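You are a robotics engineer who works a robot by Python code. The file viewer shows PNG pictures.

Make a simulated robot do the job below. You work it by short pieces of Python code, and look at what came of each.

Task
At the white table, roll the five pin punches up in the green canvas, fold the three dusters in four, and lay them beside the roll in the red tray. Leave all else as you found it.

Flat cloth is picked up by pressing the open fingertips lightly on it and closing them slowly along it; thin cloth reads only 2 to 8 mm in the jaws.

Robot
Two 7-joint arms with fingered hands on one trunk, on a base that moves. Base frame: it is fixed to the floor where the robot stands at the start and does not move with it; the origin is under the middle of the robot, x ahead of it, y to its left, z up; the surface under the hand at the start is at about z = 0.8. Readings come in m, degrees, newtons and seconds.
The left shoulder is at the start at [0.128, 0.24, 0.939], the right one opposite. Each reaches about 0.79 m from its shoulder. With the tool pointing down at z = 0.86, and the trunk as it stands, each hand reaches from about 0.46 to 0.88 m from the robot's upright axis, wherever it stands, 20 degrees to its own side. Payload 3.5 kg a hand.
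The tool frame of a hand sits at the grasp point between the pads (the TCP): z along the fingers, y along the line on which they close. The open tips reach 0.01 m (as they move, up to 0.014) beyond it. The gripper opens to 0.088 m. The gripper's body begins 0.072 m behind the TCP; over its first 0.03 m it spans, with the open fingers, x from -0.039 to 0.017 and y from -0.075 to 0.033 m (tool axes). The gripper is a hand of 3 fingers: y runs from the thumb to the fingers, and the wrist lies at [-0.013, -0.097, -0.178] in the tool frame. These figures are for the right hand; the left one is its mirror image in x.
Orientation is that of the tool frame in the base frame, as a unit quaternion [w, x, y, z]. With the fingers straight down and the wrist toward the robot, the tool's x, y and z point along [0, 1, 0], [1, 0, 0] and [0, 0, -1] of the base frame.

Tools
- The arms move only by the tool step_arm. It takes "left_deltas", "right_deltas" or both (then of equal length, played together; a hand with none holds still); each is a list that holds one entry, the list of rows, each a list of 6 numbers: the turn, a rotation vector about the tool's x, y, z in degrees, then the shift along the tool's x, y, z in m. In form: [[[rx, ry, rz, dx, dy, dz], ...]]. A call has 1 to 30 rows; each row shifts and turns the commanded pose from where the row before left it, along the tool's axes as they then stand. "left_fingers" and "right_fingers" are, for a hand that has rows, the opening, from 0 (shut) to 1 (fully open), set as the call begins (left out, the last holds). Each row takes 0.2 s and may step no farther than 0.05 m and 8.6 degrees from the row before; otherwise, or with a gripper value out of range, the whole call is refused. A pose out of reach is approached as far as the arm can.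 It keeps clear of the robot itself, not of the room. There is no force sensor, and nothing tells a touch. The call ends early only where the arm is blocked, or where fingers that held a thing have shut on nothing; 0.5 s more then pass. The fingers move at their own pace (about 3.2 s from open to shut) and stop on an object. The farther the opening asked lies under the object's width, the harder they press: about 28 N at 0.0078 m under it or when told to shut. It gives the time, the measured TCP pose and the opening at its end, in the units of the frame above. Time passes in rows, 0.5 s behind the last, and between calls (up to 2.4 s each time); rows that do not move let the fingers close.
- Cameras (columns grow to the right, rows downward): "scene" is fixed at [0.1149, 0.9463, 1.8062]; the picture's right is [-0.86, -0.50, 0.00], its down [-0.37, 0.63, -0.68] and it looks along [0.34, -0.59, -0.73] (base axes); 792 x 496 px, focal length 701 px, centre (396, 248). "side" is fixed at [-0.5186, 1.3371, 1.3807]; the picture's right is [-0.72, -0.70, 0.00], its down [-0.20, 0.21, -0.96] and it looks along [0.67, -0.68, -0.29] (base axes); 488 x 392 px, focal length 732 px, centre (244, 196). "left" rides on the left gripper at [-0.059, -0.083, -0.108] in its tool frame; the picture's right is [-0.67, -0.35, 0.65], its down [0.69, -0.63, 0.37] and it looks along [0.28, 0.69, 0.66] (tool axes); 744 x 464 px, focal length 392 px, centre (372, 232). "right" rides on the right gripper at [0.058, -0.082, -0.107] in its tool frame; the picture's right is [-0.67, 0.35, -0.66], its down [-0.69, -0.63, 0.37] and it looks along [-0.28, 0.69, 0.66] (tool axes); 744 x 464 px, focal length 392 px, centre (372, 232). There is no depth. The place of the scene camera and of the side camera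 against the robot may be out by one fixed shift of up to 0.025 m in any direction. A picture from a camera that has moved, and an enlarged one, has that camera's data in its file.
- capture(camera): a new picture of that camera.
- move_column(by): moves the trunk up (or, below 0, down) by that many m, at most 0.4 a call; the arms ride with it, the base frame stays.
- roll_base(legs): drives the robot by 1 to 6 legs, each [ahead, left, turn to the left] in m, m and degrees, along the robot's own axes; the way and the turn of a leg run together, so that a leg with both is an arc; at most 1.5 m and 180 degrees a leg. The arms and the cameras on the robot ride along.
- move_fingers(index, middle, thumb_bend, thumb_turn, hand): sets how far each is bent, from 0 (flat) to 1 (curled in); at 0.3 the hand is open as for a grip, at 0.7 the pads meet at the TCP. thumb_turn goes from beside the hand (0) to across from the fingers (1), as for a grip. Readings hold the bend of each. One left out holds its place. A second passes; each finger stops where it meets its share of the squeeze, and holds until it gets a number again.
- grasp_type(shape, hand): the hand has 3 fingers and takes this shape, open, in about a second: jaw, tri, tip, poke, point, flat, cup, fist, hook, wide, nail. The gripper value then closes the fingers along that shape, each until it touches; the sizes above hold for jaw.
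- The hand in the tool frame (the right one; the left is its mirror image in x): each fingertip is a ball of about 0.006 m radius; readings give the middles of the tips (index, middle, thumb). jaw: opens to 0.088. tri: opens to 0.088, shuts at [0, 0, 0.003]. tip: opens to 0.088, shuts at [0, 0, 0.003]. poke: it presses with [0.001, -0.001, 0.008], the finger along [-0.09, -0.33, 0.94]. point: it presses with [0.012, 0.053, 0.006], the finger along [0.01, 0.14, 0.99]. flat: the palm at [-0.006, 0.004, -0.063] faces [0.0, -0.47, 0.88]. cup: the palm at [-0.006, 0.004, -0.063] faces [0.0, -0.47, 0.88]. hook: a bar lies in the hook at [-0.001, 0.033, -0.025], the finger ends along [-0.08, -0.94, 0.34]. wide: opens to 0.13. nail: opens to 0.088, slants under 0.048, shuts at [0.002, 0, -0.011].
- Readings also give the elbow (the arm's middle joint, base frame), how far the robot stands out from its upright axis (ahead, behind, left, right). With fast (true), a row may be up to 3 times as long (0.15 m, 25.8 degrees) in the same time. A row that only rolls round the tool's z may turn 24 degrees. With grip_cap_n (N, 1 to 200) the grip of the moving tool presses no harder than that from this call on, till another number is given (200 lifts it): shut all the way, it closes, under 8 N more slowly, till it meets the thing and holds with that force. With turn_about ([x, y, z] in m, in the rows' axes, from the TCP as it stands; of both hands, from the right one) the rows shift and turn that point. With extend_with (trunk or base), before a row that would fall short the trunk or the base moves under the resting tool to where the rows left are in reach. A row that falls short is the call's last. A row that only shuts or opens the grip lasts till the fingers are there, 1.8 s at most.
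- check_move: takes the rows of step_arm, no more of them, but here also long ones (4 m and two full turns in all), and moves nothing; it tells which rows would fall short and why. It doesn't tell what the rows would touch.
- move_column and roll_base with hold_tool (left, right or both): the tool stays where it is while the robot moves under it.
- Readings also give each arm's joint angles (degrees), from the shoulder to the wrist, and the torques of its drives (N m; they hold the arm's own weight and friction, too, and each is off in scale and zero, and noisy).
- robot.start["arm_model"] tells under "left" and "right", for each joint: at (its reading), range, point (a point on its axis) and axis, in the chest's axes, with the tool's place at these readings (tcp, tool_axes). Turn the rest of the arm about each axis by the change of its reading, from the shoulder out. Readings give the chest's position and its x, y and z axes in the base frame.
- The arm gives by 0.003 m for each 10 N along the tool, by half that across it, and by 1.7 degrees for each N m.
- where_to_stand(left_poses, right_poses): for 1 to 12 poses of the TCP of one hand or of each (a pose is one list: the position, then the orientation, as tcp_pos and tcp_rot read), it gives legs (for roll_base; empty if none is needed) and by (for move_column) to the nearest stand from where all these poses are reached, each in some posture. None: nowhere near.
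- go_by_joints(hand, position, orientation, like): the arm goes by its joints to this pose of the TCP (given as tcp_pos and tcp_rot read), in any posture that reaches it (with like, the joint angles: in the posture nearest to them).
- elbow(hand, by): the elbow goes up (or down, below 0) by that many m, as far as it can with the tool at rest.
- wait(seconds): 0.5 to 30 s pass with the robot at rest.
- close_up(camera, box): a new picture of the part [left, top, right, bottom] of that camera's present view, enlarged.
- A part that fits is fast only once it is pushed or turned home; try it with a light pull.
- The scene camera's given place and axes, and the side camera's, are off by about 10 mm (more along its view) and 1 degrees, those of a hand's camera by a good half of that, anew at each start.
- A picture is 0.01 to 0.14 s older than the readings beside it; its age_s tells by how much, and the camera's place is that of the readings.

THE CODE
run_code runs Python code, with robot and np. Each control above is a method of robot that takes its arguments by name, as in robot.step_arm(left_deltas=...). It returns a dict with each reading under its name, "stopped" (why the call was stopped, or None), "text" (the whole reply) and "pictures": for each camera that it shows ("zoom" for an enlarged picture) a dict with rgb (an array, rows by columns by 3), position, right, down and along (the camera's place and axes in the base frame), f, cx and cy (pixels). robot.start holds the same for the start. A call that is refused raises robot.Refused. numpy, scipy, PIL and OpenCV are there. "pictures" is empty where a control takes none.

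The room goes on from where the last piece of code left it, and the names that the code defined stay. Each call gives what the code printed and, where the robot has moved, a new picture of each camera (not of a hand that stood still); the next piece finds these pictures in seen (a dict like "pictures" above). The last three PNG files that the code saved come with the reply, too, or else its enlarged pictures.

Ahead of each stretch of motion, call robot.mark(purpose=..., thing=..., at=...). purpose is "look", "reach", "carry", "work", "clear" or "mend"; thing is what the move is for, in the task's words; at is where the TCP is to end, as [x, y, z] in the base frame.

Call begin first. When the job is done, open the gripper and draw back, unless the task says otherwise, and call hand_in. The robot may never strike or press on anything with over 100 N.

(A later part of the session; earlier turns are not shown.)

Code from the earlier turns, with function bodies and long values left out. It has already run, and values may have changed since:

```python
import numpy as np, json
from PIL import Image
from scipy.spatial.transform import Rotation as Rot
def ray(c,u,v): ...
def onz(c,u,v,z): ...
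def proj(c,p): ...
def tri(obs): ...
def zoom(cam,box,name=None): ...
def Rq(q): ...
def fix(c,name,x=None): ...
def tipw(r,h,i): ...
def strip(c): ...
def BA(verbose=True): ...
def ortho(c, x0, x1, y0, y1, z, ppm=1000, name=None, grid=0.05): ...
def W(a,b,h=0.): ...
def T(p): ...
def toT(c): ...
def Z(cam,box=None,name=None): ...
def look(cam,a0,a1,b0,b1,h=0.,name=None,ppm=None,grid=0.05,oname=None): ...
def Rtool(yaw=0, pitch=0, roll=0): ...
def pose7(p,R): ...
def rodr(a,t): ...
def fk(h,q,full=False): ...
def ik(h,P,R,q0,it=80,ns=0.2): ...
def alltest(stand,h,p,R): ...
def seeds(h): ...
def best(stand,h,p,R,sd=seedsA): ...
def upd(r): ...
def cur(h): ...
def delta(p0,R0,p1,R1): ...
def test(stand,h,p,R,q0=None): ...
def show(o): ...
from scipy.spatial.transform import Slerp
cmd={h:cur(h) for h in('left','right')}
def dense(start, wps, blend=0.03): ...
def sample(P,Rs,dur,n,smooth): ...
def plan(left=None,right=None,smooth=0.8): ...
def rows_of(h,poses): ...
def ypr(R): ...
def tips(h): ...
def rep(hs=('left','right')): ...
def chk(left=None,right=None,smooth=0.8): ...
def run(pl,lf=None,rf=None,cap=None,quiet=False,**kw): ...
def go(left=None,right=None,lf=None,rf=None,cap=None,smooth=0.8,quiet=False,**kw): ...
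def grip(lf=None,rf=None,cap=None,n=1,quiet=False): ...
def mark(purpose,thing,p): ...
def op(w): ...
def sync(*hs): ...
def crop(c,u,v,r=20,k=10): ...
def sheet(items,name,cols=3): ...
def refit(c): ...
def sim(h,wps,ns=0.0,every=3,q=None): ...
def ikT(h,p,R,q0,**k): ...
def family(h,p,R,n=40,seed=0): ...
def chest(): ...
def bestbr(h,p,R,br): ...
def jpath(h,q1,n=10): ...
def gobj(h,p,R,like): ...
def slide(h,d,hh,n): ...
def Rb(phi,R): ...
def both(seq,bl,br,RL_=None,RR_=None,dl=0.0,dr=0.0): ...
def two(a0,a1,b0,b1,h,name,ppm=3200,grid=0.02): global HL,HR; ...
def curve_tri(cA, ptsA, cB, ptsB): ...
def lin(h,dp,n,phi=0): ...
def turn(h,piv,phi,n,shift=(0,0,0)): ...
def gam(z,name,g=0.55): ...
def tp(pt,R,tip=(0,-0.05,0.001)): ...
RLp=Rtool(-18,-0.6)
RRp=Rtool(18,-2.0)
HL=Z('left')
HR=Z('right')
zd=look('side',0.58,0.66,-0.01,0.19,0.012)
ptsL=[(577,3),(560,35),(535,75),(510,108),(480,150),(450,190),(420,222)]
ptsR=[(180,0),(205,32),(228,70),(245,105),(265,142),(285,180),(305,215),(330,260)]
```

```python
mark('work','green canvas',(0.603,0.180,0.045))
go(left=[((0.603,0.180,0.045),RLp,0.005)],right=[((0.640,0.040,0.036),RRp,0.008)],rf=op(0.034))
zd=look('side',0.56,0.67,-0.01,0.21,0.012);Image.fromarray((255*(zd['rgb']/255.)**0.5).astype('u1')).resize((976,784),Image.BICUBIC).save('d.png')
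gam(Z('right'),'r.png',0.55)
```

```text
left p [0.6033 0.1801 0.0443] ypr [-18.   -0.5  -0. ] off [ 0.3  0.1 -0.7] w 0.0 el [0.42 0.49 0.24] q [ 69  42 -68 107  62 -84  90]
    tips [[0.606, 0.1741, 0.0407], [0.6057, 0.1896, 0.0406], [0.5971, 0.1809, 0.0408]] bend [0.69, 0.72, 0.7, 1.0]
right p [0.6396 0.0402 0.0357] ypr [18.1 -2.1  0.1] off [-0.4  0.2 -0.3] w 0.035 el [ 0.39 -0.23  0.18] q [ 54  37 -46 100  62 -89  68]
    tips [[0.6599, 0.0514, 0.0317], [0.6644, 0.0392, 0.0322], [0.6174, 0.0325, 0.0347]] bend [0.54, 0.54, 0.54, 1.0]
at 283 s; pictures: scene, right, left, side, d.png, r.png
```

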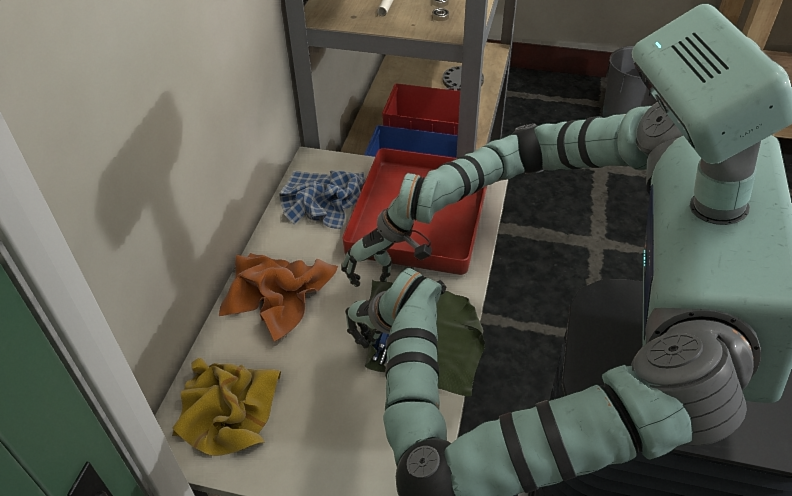

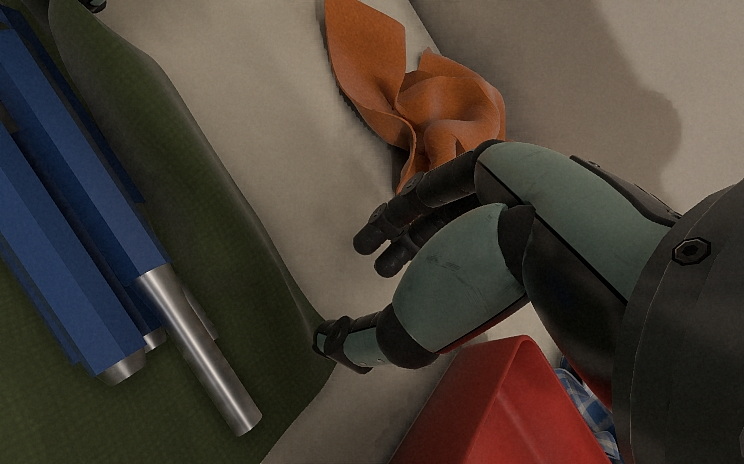

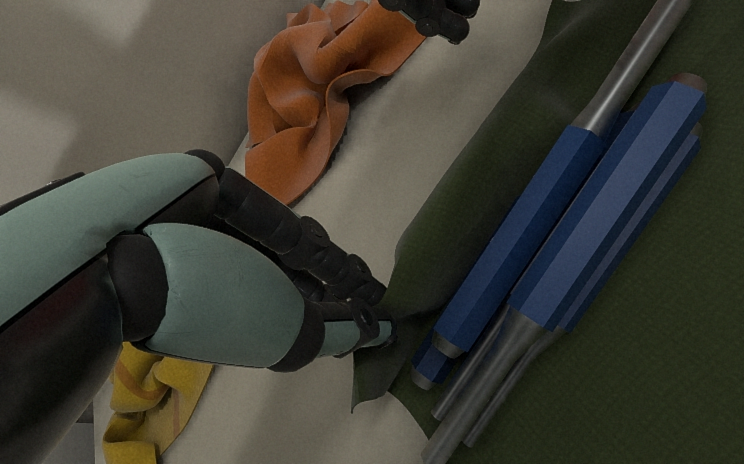

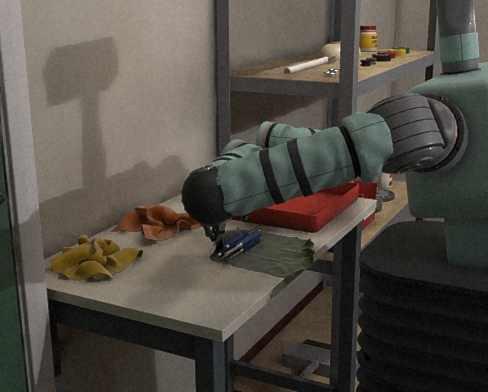

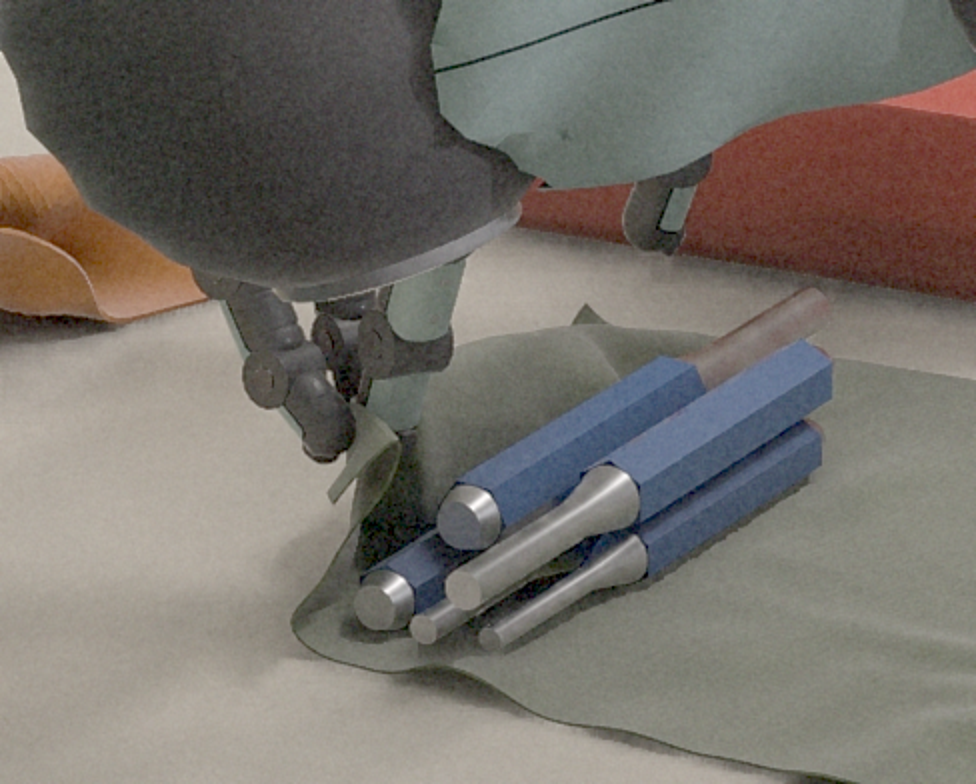

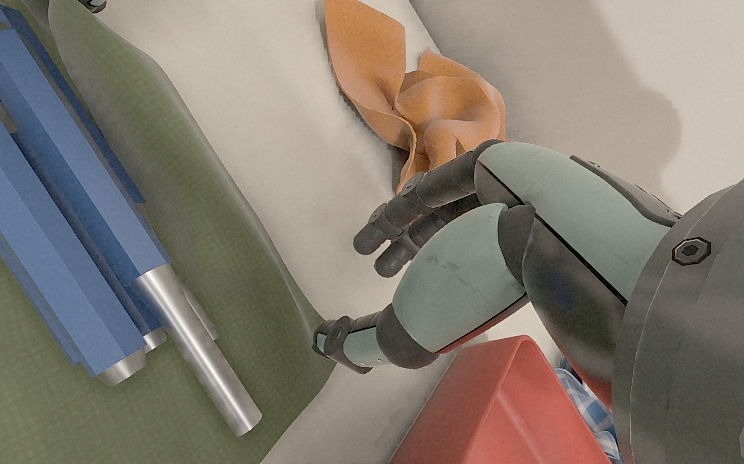

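```python
def hmodel(hand,p,R,w):
    s=1 if hand=='right' else -1
    M=[(0,-w/2-0.006,0.003,0.008),(0,-w/2-0.010,-0.02,0.009),(0,-0.5*(w/2+0.012)-0.022,-0.04,0.012),(0,-0.042,-0.065,0.018),
       (-0.002,w/2+0.006,0.003,0.013),(-0.002,w/2*0.8+0.02,-0.018,0.015),(-0.002,w/2*0.5+0.03,-0.04,0.016),(-0.004,0.022,-0.07,0.02),
       (-0.011,-0.02,-0.087,0.033),(-0.013,-0.05,-0.115,0.038),(-0.013,-0.075,-0.148,0.04),(-0.013,-0.097,-0.178,0.05),(0.058,-0.082,-0.107,0.022),(0.03,-0.068,-0.115,0.014)]
    M=np.array(M);P=M[:,:3]*[s,1,1];return np.array(p)+P@R.T,M[:,3]
def clr(pL,RL_,wL,pR,RR_,wR):
    A,ra=hmodel('left',pL,RL_,wL);B,rb=hmodel('right',pR,RR_,wR)
    Dm=np.linalg.norm(A[:,None]-B[None],axis=2)-ra[:,None]-rb[None];i,j=np.unravel_index(Dm.argmin(),Dm.shape);return round(Dm.min(),3),int(i),int(j)
def clrpath(left,right,wL,wR):
    pl=plan(left,right);n=len(next(iter(pl.values())))
    L_=pl.get('left',[cmd['left']]*n);R_=pl.get('right',[cmd['right']]*n)
    return min(clr(*a,wL,*b,wR) for a,b in zip(L_,R_))
RLo=Rtool(-18,0,-30);RRt=Rtool(6,-7,6)
wl=[((0.622,0.181,0.036),Rtool(-18,0,-15),0.008),((0.637,0.182,0.018),RLo,0.008)]
wr=[((0.635,0.075,0.05),Rtool(12,-4,6),0.015),((0.622,0.1195,0.036),RRt,0.015)]
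print(clrpath(wl,wr,0,0.02), clr((0.637,0.182,0.018),RLo,0,(0.61,0.1195,0.008),RRt,0.035))
r=chk(left=wl,right=wr)
```

```text
(np.float64(0.012), 12, 12) (np.float64(0.013), 12, 12)
8 rows: every row is in reach
left fingertips at the last pose, as now bent (base frame): [[0.565, 0.346, 0.817], [0.56, 0.359, 0.81], [0.555, 0.35, 0.816]]
right fingertips at the last pose, as now bent (base frame): [[0.583, 0.302, 0.83], [0.588, 0.289, 0.829], [0.542, 0.279, 0.836]]
at 283 s; pictures: scene, side
```

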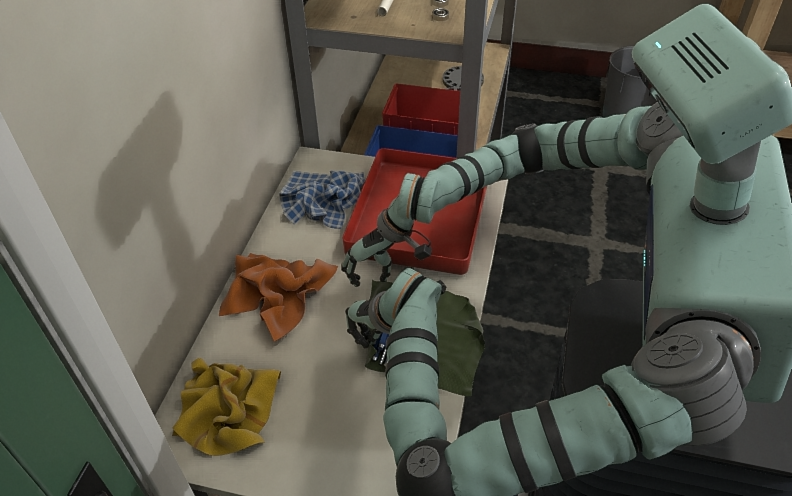

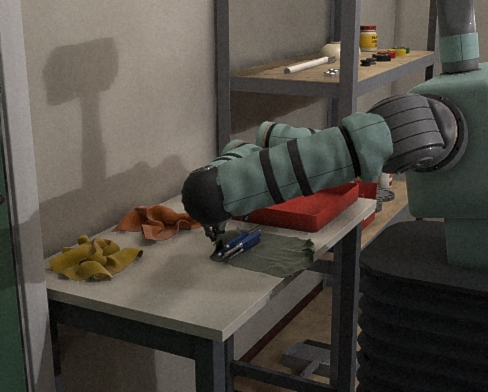

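```python
RLo=Rtool(-24,0,-31)
wl=[((0.622,0.181,0.036),Rtool(-22,0,-18),0.008),((0.637,0.182,0.019),RLo,0.008)]
wr=[((0.636,0.065,0.05),Rtool(12,-4,6),0.015),((0.6225,0.119,0.036),RRt,0.015)]
print(clrpath(wl,wr,0,0.02));sim('left',wl,every=10)
mark('reach','pin punches',(0.6225,0.119,0.008))
go(left=wl,right=wr,rf=op(0.013))
two(0.54,0.68,0.02,0.21,0.008,'a.png',ppm=3800)
zd=look('side',0.56,0.67,0.02,0.21,0.012);gam(zd,'d.png',0.55)
```

```text
(np.float64(0.022), 12, 12)
0 [0.6  0.18 0.04] err 0.000 m 38 [ 69  43 -68 106  62 -80  87] el [0.42 0.5  0.24] wr [0.52 0.23 0.22]
7 [0.64 0.18 0.02] err 0.000 m 56 [ 60  45 -61  88  86 -42  44] el [0.39 0.52 0.22] wr [0.59 0.32 0.16]
left p [0.6369 0.1817 0.0183] ypr [-24.    0.1 -30.9] off [-0.1 -0.3 -0.7] w 0.0 el [0.39 0.52 0.21] q [ 60  45 -61  89  84 -42  46]
    tips [[0.6389, 0.1745, 0.0178], [0.639, 0.1879, 0.0101], [0.6302, 0.1816, 0.0158]] bend [0.69, 0.72, 0.7, 1.0]
right p [0.6228 0.1197 0.0352] ypr [ 6.  -6.9  5.7] off [ 0.3  0.7 -0.8] w 0.0118 el [ 0.41 -0.16  0.17] q [  59   25  -48   94   63 -101   91]
    tips [[0.6338, 0.1264, 0.0302], [0.6347, 0.1122, 0.0289], [0.6094, 0.1183, 0.034]] bend [0.64, 0.64, 0.64, 1.0]
at 286 s; pictures: scene, right, left, side, a.png, d.png
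```

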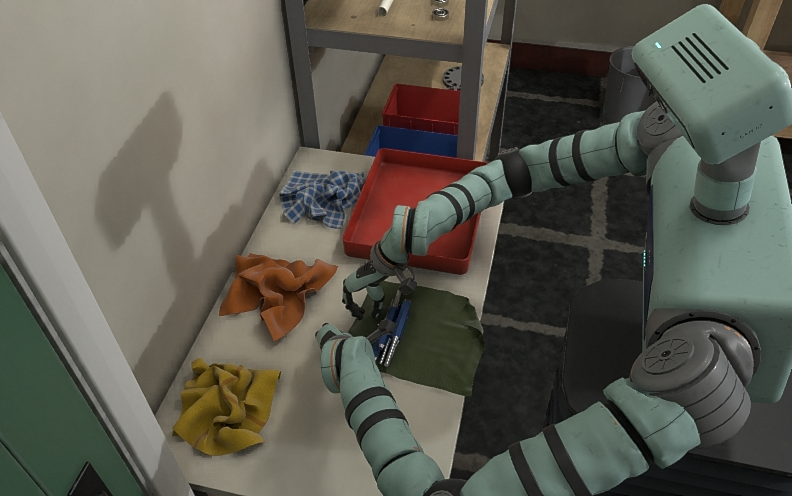

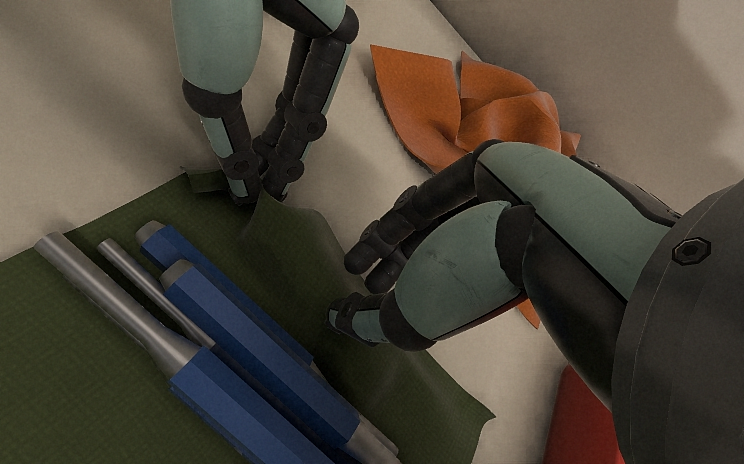

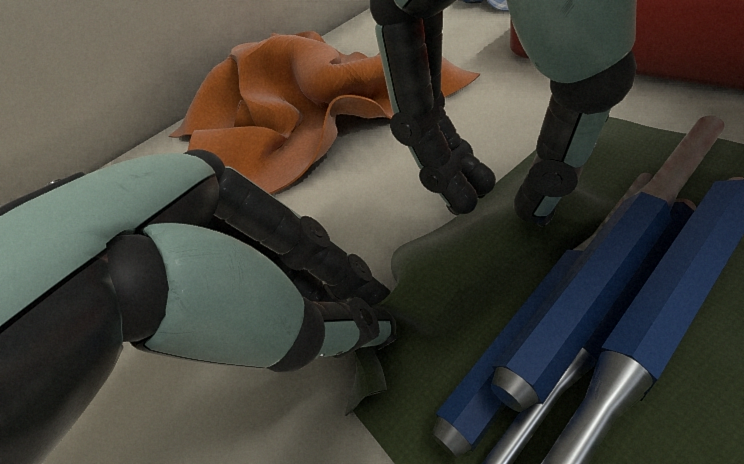

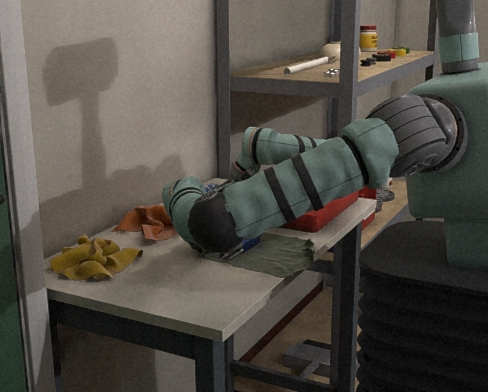

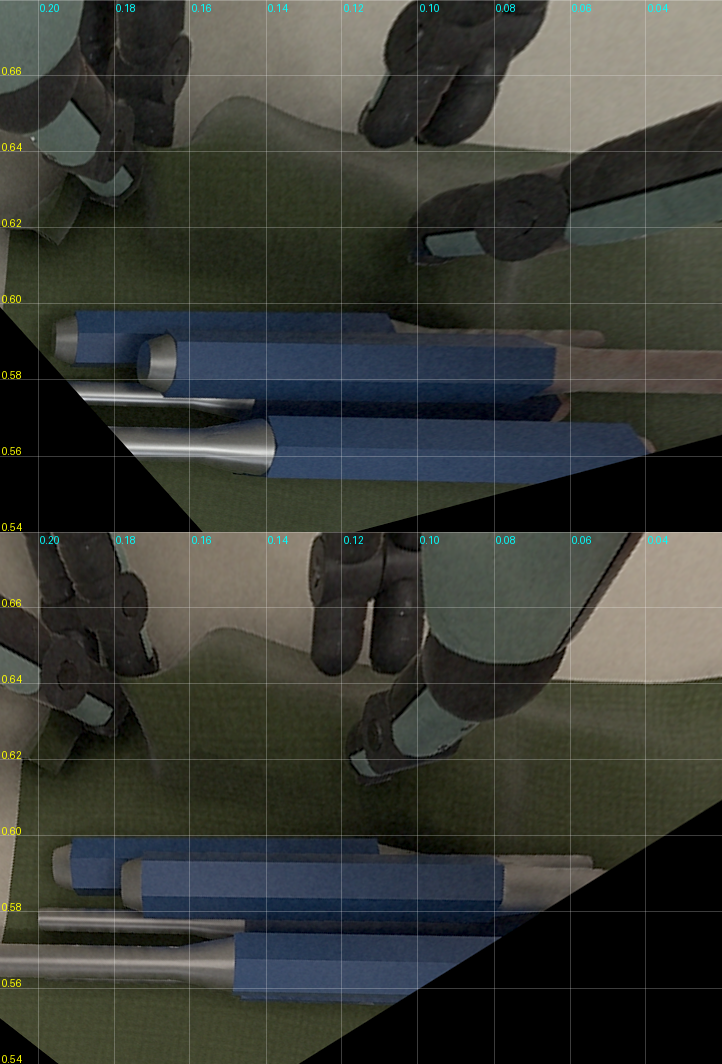

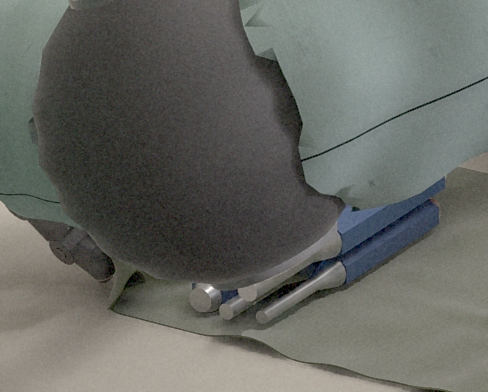

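```python
RRt=Rtool(6,-5,3)
go(right=[((0.6245,0.119,0.018),RRt,0.008),((0.6245,0.119,0.0095),RRt,0.004)])
gam(Z('left'),'l.png',0.5)
```

```text
right p [0.6247 0.1199 0.0103] ypr [ 6.  -4.7  2.8] off [0.2 0.9 0.8] w 0.0125 el [ 0.4  -0.16  0.16] q [ 58  23 -51  92  56 -98  90]
    tips [[0.6356, 0.1257, 0.0064], [0.637, 0.1119, 0.0055], [0.6117, 0.1191, 0.0098]] bend [0.64, 0.65, 0.64, 1.0]
at 287 s; pictures: scene, right, side, l.png
```

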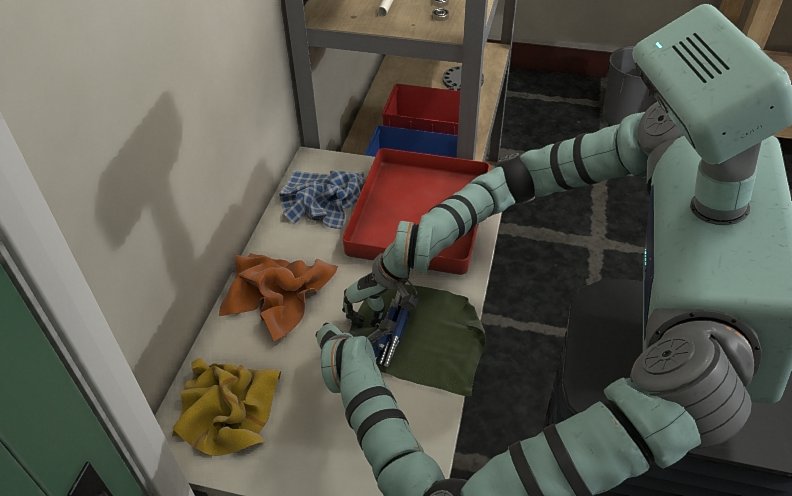

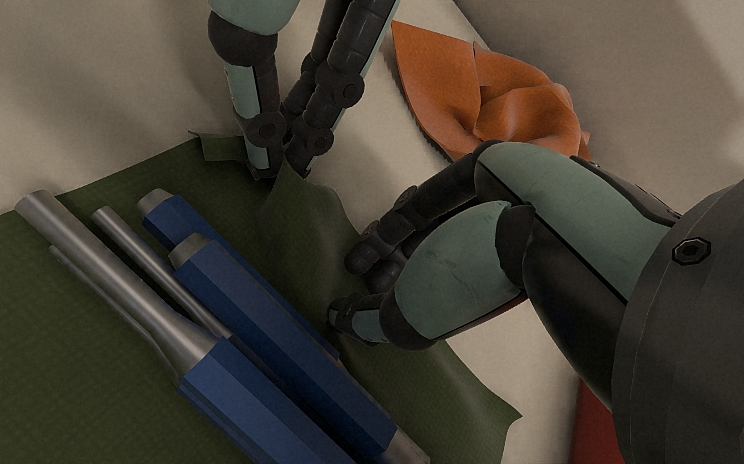

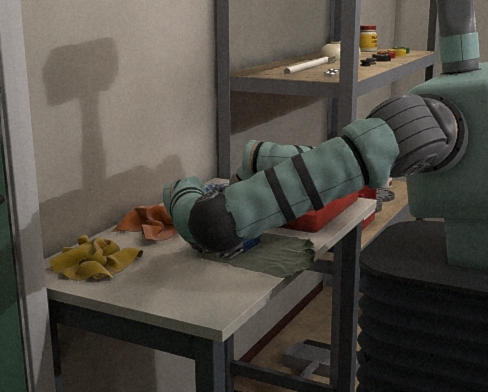

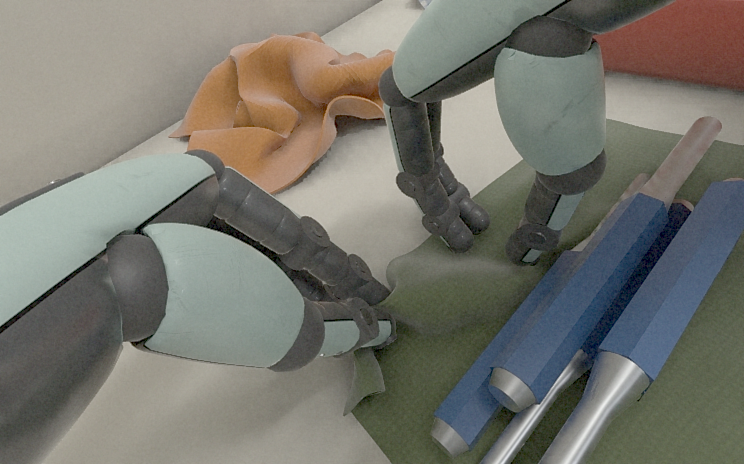

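```python
mark('work','pin punches',(0.609,0.118,0.008))
p0,_=cmd['right']
def spread(d,pitch,w,n=3,hh=0.008):
    p0,Ra=cmd['right'];Rn=Rtool(6,pitch,3);sl=Slerp([0,1],Rot.from_matrix([Ra,Rn]))
    y=np.array([np.cos(np.radians(3)),np.sin(np.radians(3)),0])
    ps=[(np.r_[(p0-y*d*(i+1)/n)[:2],hh],sl((i+1)/n).as_matrix()) for i in range(n)]
    run({'right':ps},rf=op(w),cap=10)
spread(0.0085,-4,0.029)
gam(Z('left'),'l.png',0.5)
```

```text
right p [0.6168 0.1194 0.0103] ypr [ 6.1 -3.7  2.9] off [0.8 0.8 2.3] w 0.0315 el [ 0.4  -0.16  0.16] q [ 56  24 -52  95  55 -99  91]
    tips [[0.6388, 0.1266, 0.0062], [0.6399, 0.1126, 0.0066], [0.6009, 0.1177, 0.01]] bend [0.55, 0.55, 0.59, 1.0]
at 289 s; pictures: scene, right, side, l.png
```

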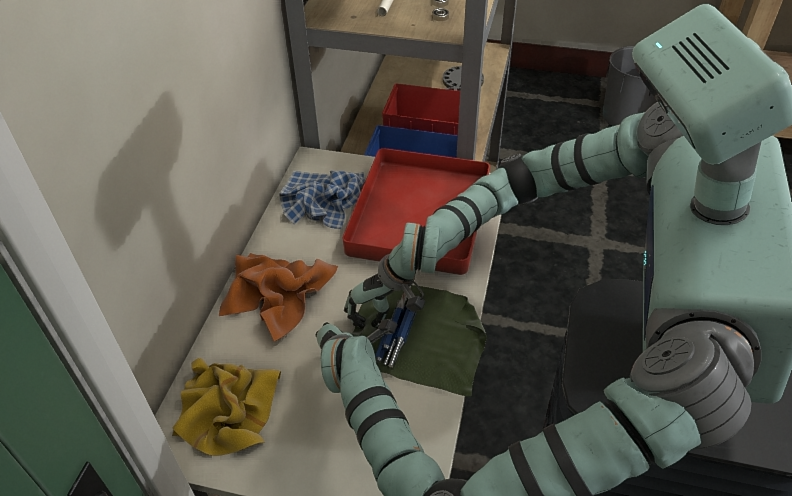

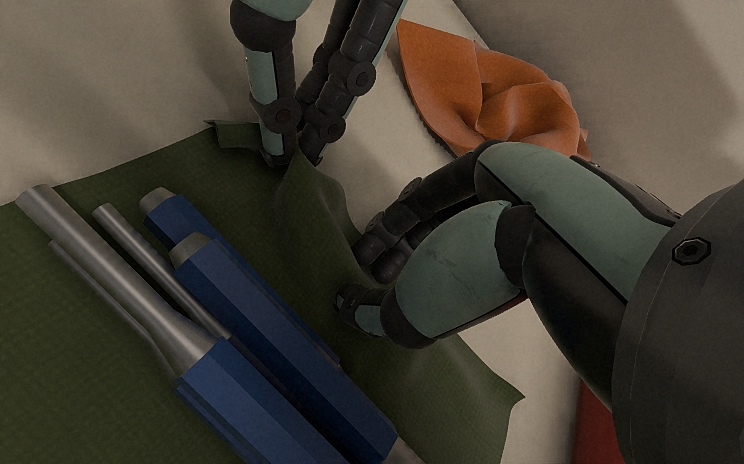

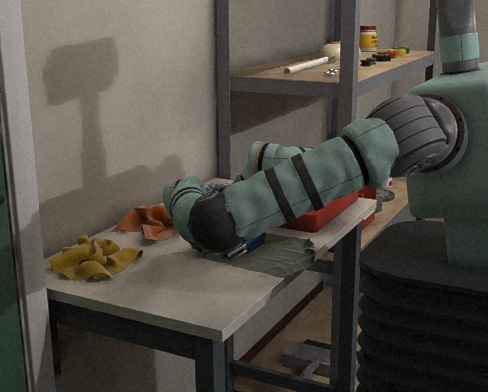

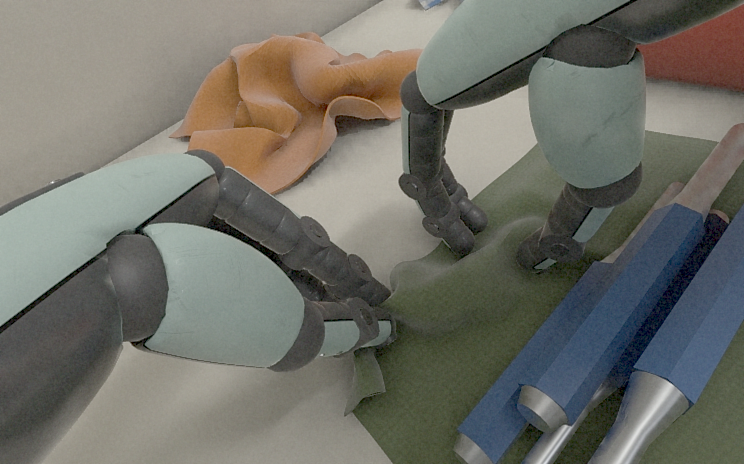

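```python
two(0.53,0.67,0.02,0.21,0.008,'a.png',ppm=3800)
gam(Z('left',[400,150,660,330]),'l.png',0.45)
gam(Z('right',[240,200,460,400]),'r.png',0.45)
```

```text
at 289 s; pictures: a.png, l.png, r.png
```

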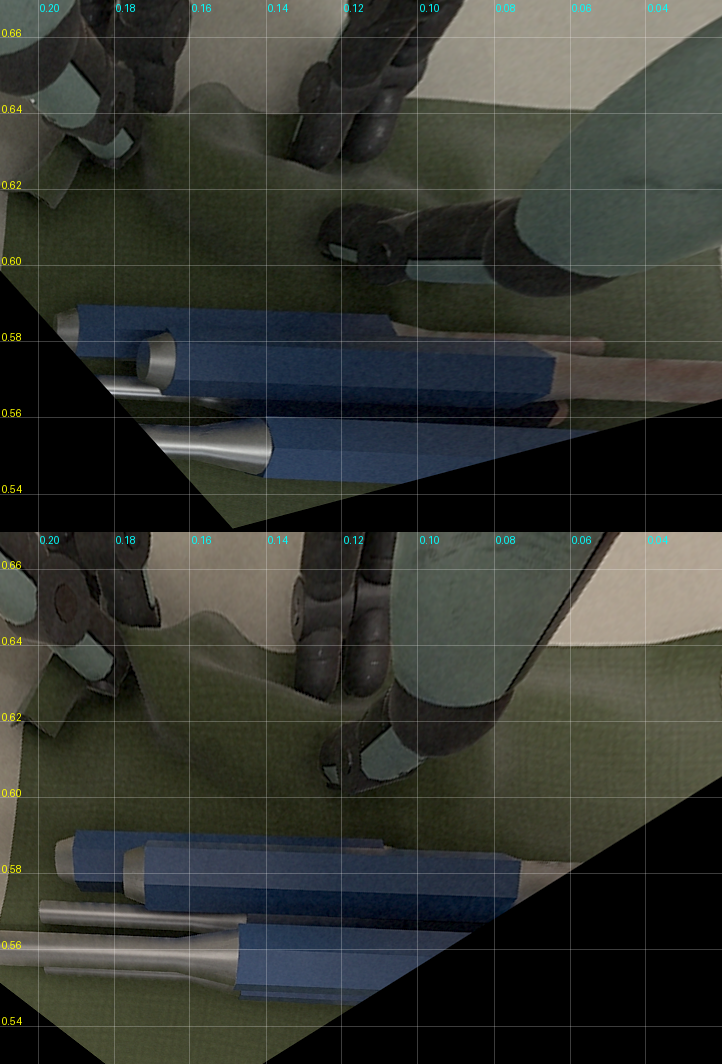

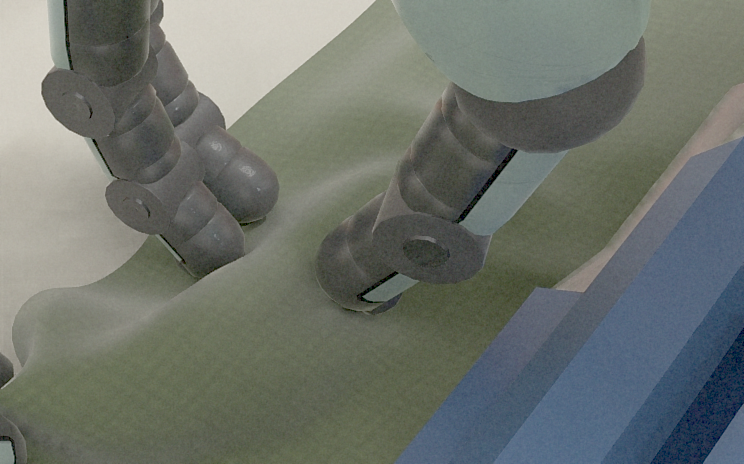

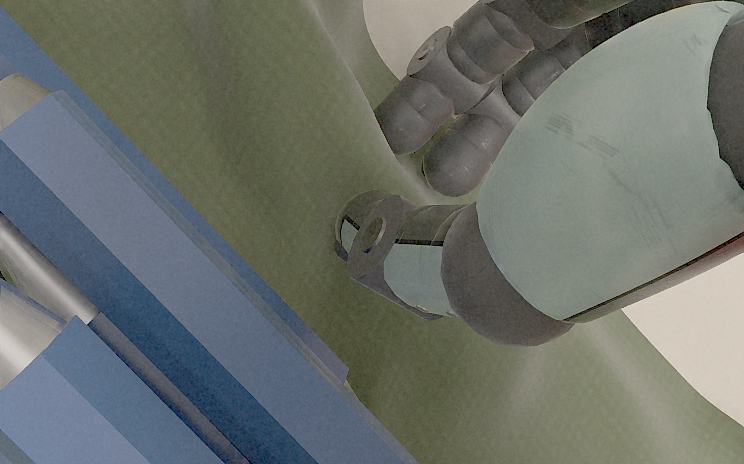

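```python
zs=look('scene',0.40,0.70,-0.01,0.23,0.0);gam(zs,'s.png',0.6)
print(onz(zs,632,472,0.001),onz(zs,620,134,0.001),onz(zs,559,200,0.004))
```

```text
[0.4147 0.2207 0.001 ] [0.4566 0.0142 0.001 ] [0.4797 0.0686 0.004 ]
at 289 s; pictures: s.png
```

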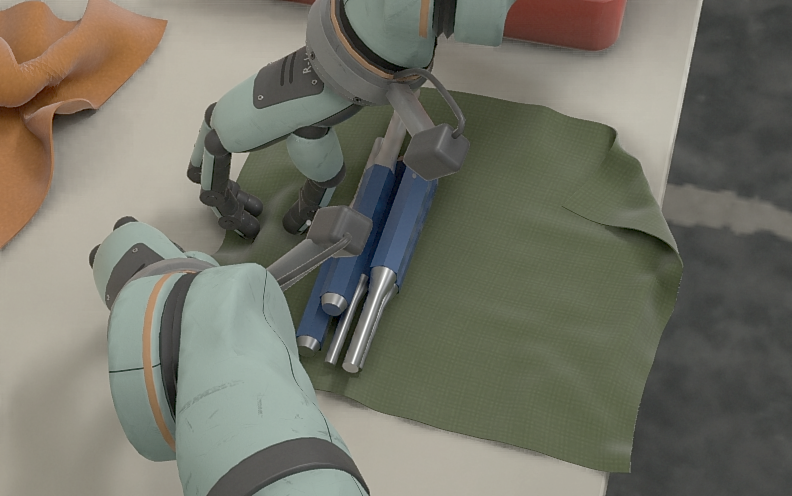

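```python
RC=Rtool(4,0,3)
wr=[((0.617,0.118,0.030),Rtool(6,-4,3),0.008),((0.600,0.118,0.048),RC,0.012),((0.567,0.118,0.046),RC,0.012)]
print(clrpath(None,wr,0,0.052))
mark('reach','pin punches',(0.566,0.118,0.014))
go(right=wr,rf=op(0.053),cap=7)
two(0.51,0.67,0.02,0.21,0.008,'a.png',ppm=3400)
gam(Z('left'),'l.png',0.5)
```

```text
(np.float64(0.02), 12, 12)
right p [0.5665 0.1183 0.0456] ypr [ 4.2 -0.3  3. ] off [-0.5  0.3 -0.4] w 0.0536 el [ 0.39 -0.18  0.15] q [  53   26  -52  111   57 -114  105]
    tips [[0.5992, 0.126, 0.0418], [0.5987, 0.1117, 0.0427], [0.5325, 0.1157, 0.0439]] bend [0.45, 0.46, 0.46, 1.0]
at 292 s; pictures: scene, right, side, a.png, l.png
```

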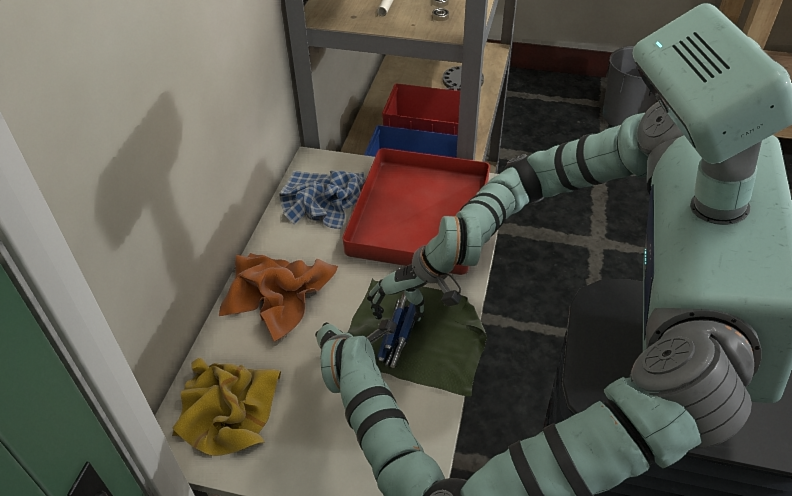

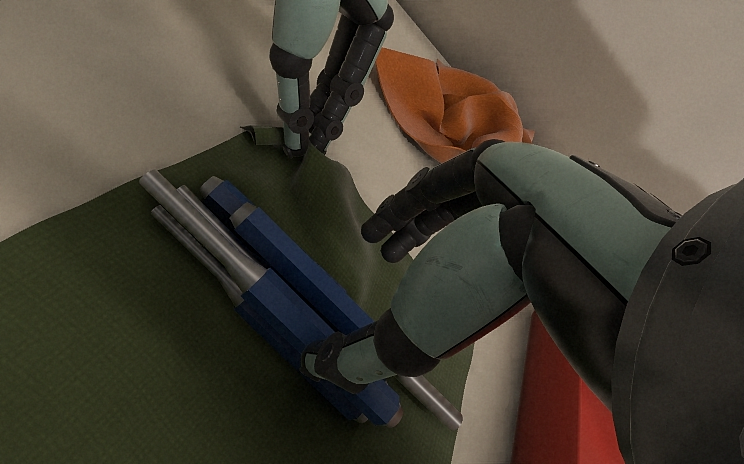

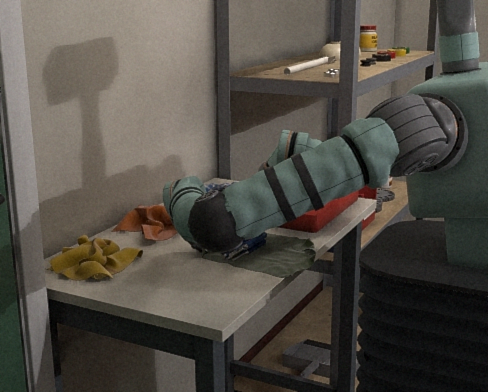

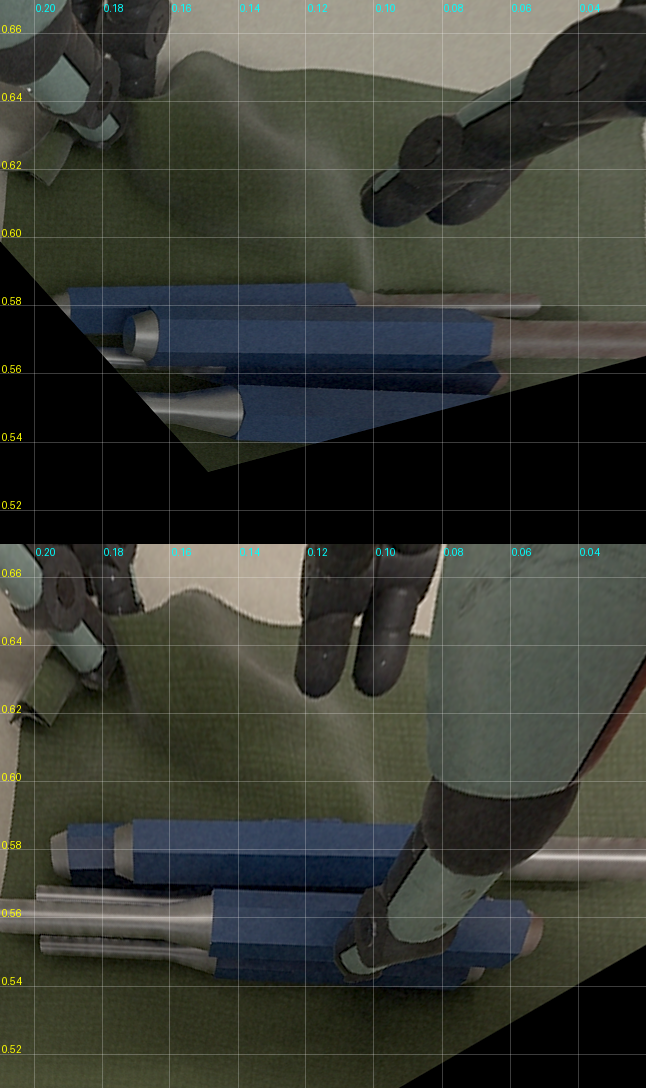

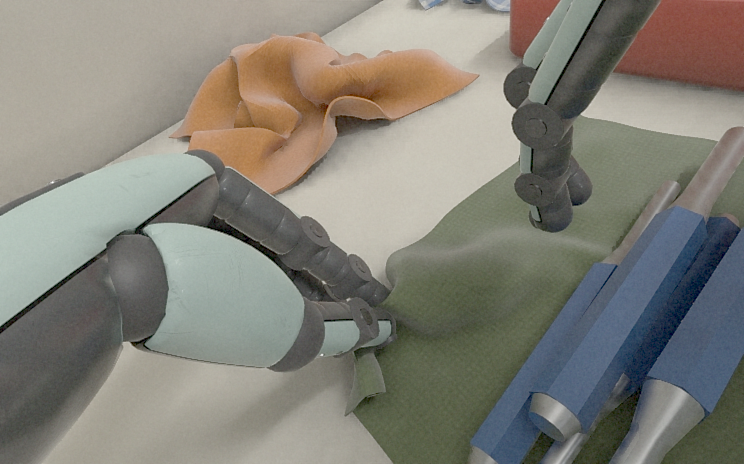

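```python
mark('work','pin punches',(0.549,0.109,0.0135))
go(right=[((0.564,0.109,0.034),RC,0.008),((0.564,0.109,0.0138),RC,0.005)],quiet=True)
go(right=[((0.5635,0.109,0.0138),RC,0.005)],rf=op(0.047),quiet=True)
go(right=[((0.5495,0.109,0.0138),RC,0.003)])
two(0.50,0.67,0.02,0.21,0.008,'a.png',ppm=3400)
gam(Z('left'),'l.png',0.5)
zs=look('scene',0.40,0.70,-0.01,0.23,0.0);gam(zs,'s.png',0.6)
```

```text
right p [0.5496 0.1094 0.0137] ypr [ 4.2 -0.1  3. ] off [ 0.1  0.4 -0.1] w 0.0464 el [ 0.37 -0.19  0.13] q [  48   27  -54  112   51 -110  104]
    tips [[0.5788, 0.1159, 0.0106], [0.5797, 0.1036, 0.0102], [0.5192, 0.1073, 0.0118]] bend [0.49, 0.49, 0.5, 1.0]
at 297 s; pictures: scene, right, side, a.png, l.png, s.png
```

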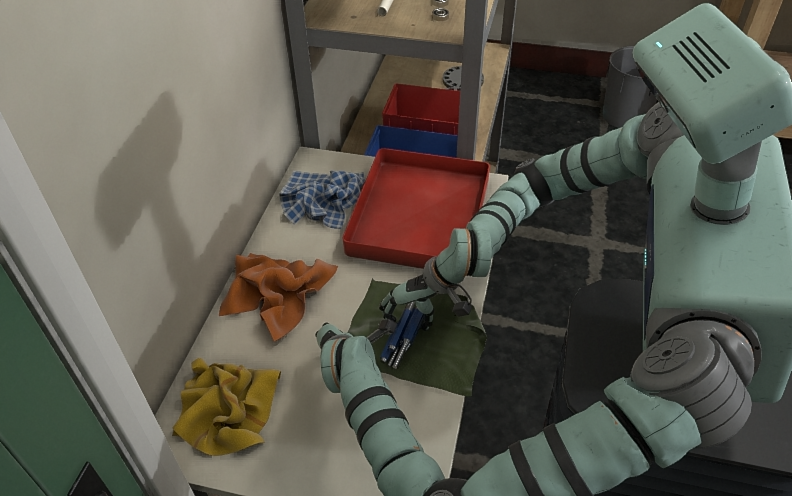

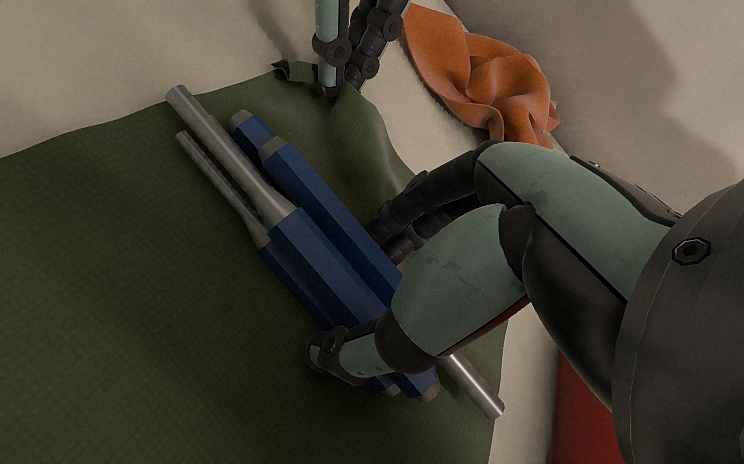

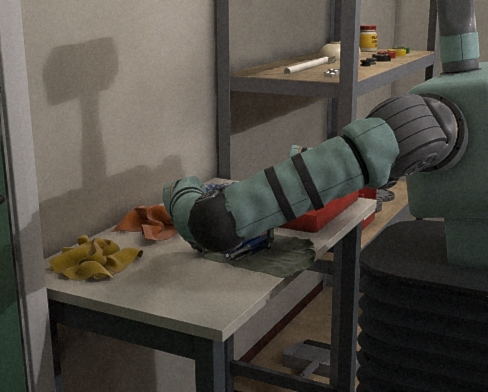

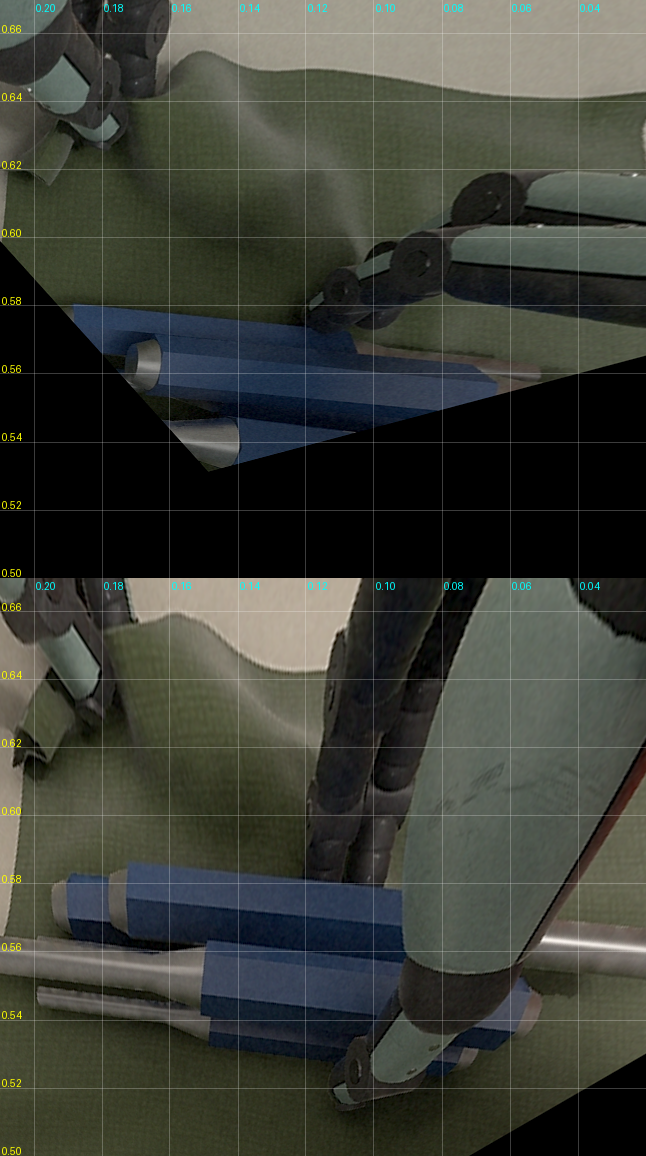

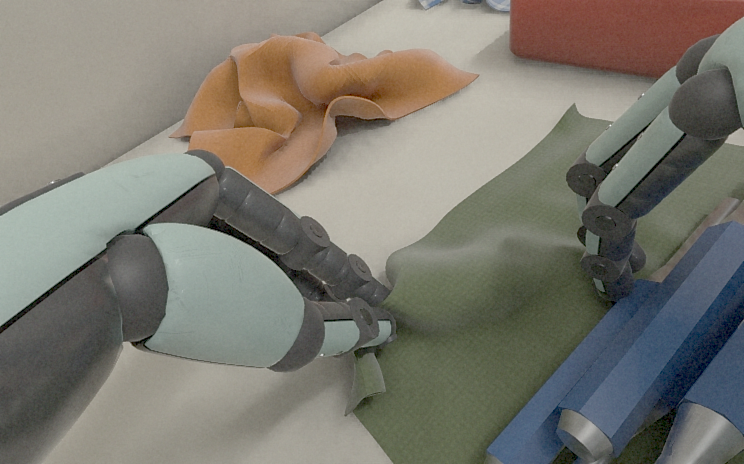

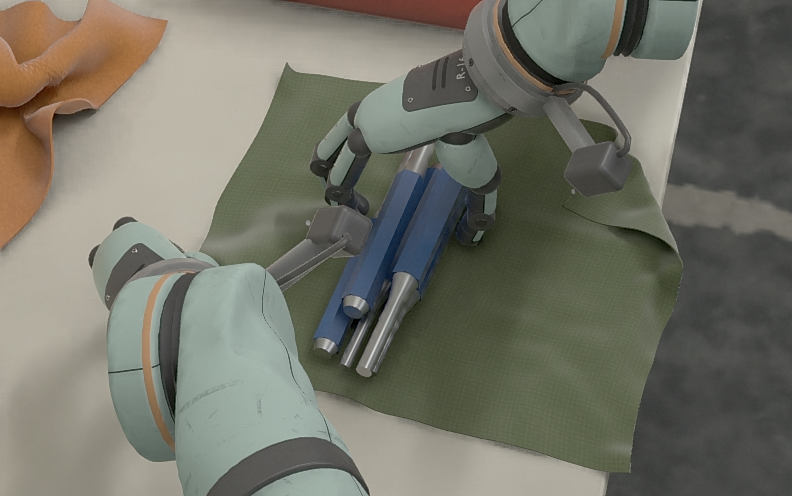

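```python
RLp=Rtool(-24,0);RRp=Rtool(12,-2.0)
mark('clear','pin punches',(0.5505,0.109,0.046))
go(right=[((0.5505,0.109,0.0145),RC,0.005)],rf=op(0.053),quiet=True)
go(right=[((0.5505,0.109,0.046),RC,0.008)],quiet=True)
wr=[((0.60,0.06,0.048),RRp,0.025),((0.6295,0.040,0.028),RRp,0.015),((0.6295,0.040,0.018),RRp,0.008)]
wl=[((0.637,0.182,0.019),RLo,0.008),((0.637,0.181,0.020),Rtool(-24,0,-14),0.008),((0.637,0.180,0.020),RLp,0.008)]
print(clrpath(wl,wr,0,0.04))
mark('reach','green canvas',(0.6295,0.040,0.007))
go(left=wl,right=wr,rf=op(0.034))
two(0.50,0.68,-0.02,0.22,0.002,'a.png',ppm=3000)
```

```text
(np.float64(0.036), 12, 12)
left p [0.6367 0.1786 0.0201] ypr [-24.1   0.3   0. ] off [-0.3 -1.4  0.1] w 0.0 el [0.42 0.49 0.24] q [ 69  40 -70  97  59 -70  74]
    tips [[0.6399, 0.1717, 0.0168], [0.6402, 0.1877, 0.0164], [0.6307, 0.1799, 0.0165]] bend [0.69, 0.72, 0.7, 1.0]
right p [0.6296 0.04   0.0175] ypr [11.8 -2.1 -0.1] off [ 0.1  0.  -0.5] w 0.0353 el [ 0.38 -0.23  0.17] q [ 52  36 -48 101  57 -92  77]
    tips [[0.6504, 0.0495, 0.014], [0.6539, 0.0357, 0.0132], [0.6058, 0.0351, 0.0162]] bend [0.55, 0.55, 0.53, 1.0]
at 302 s; pictures: scene, right, left, side, a.png
```

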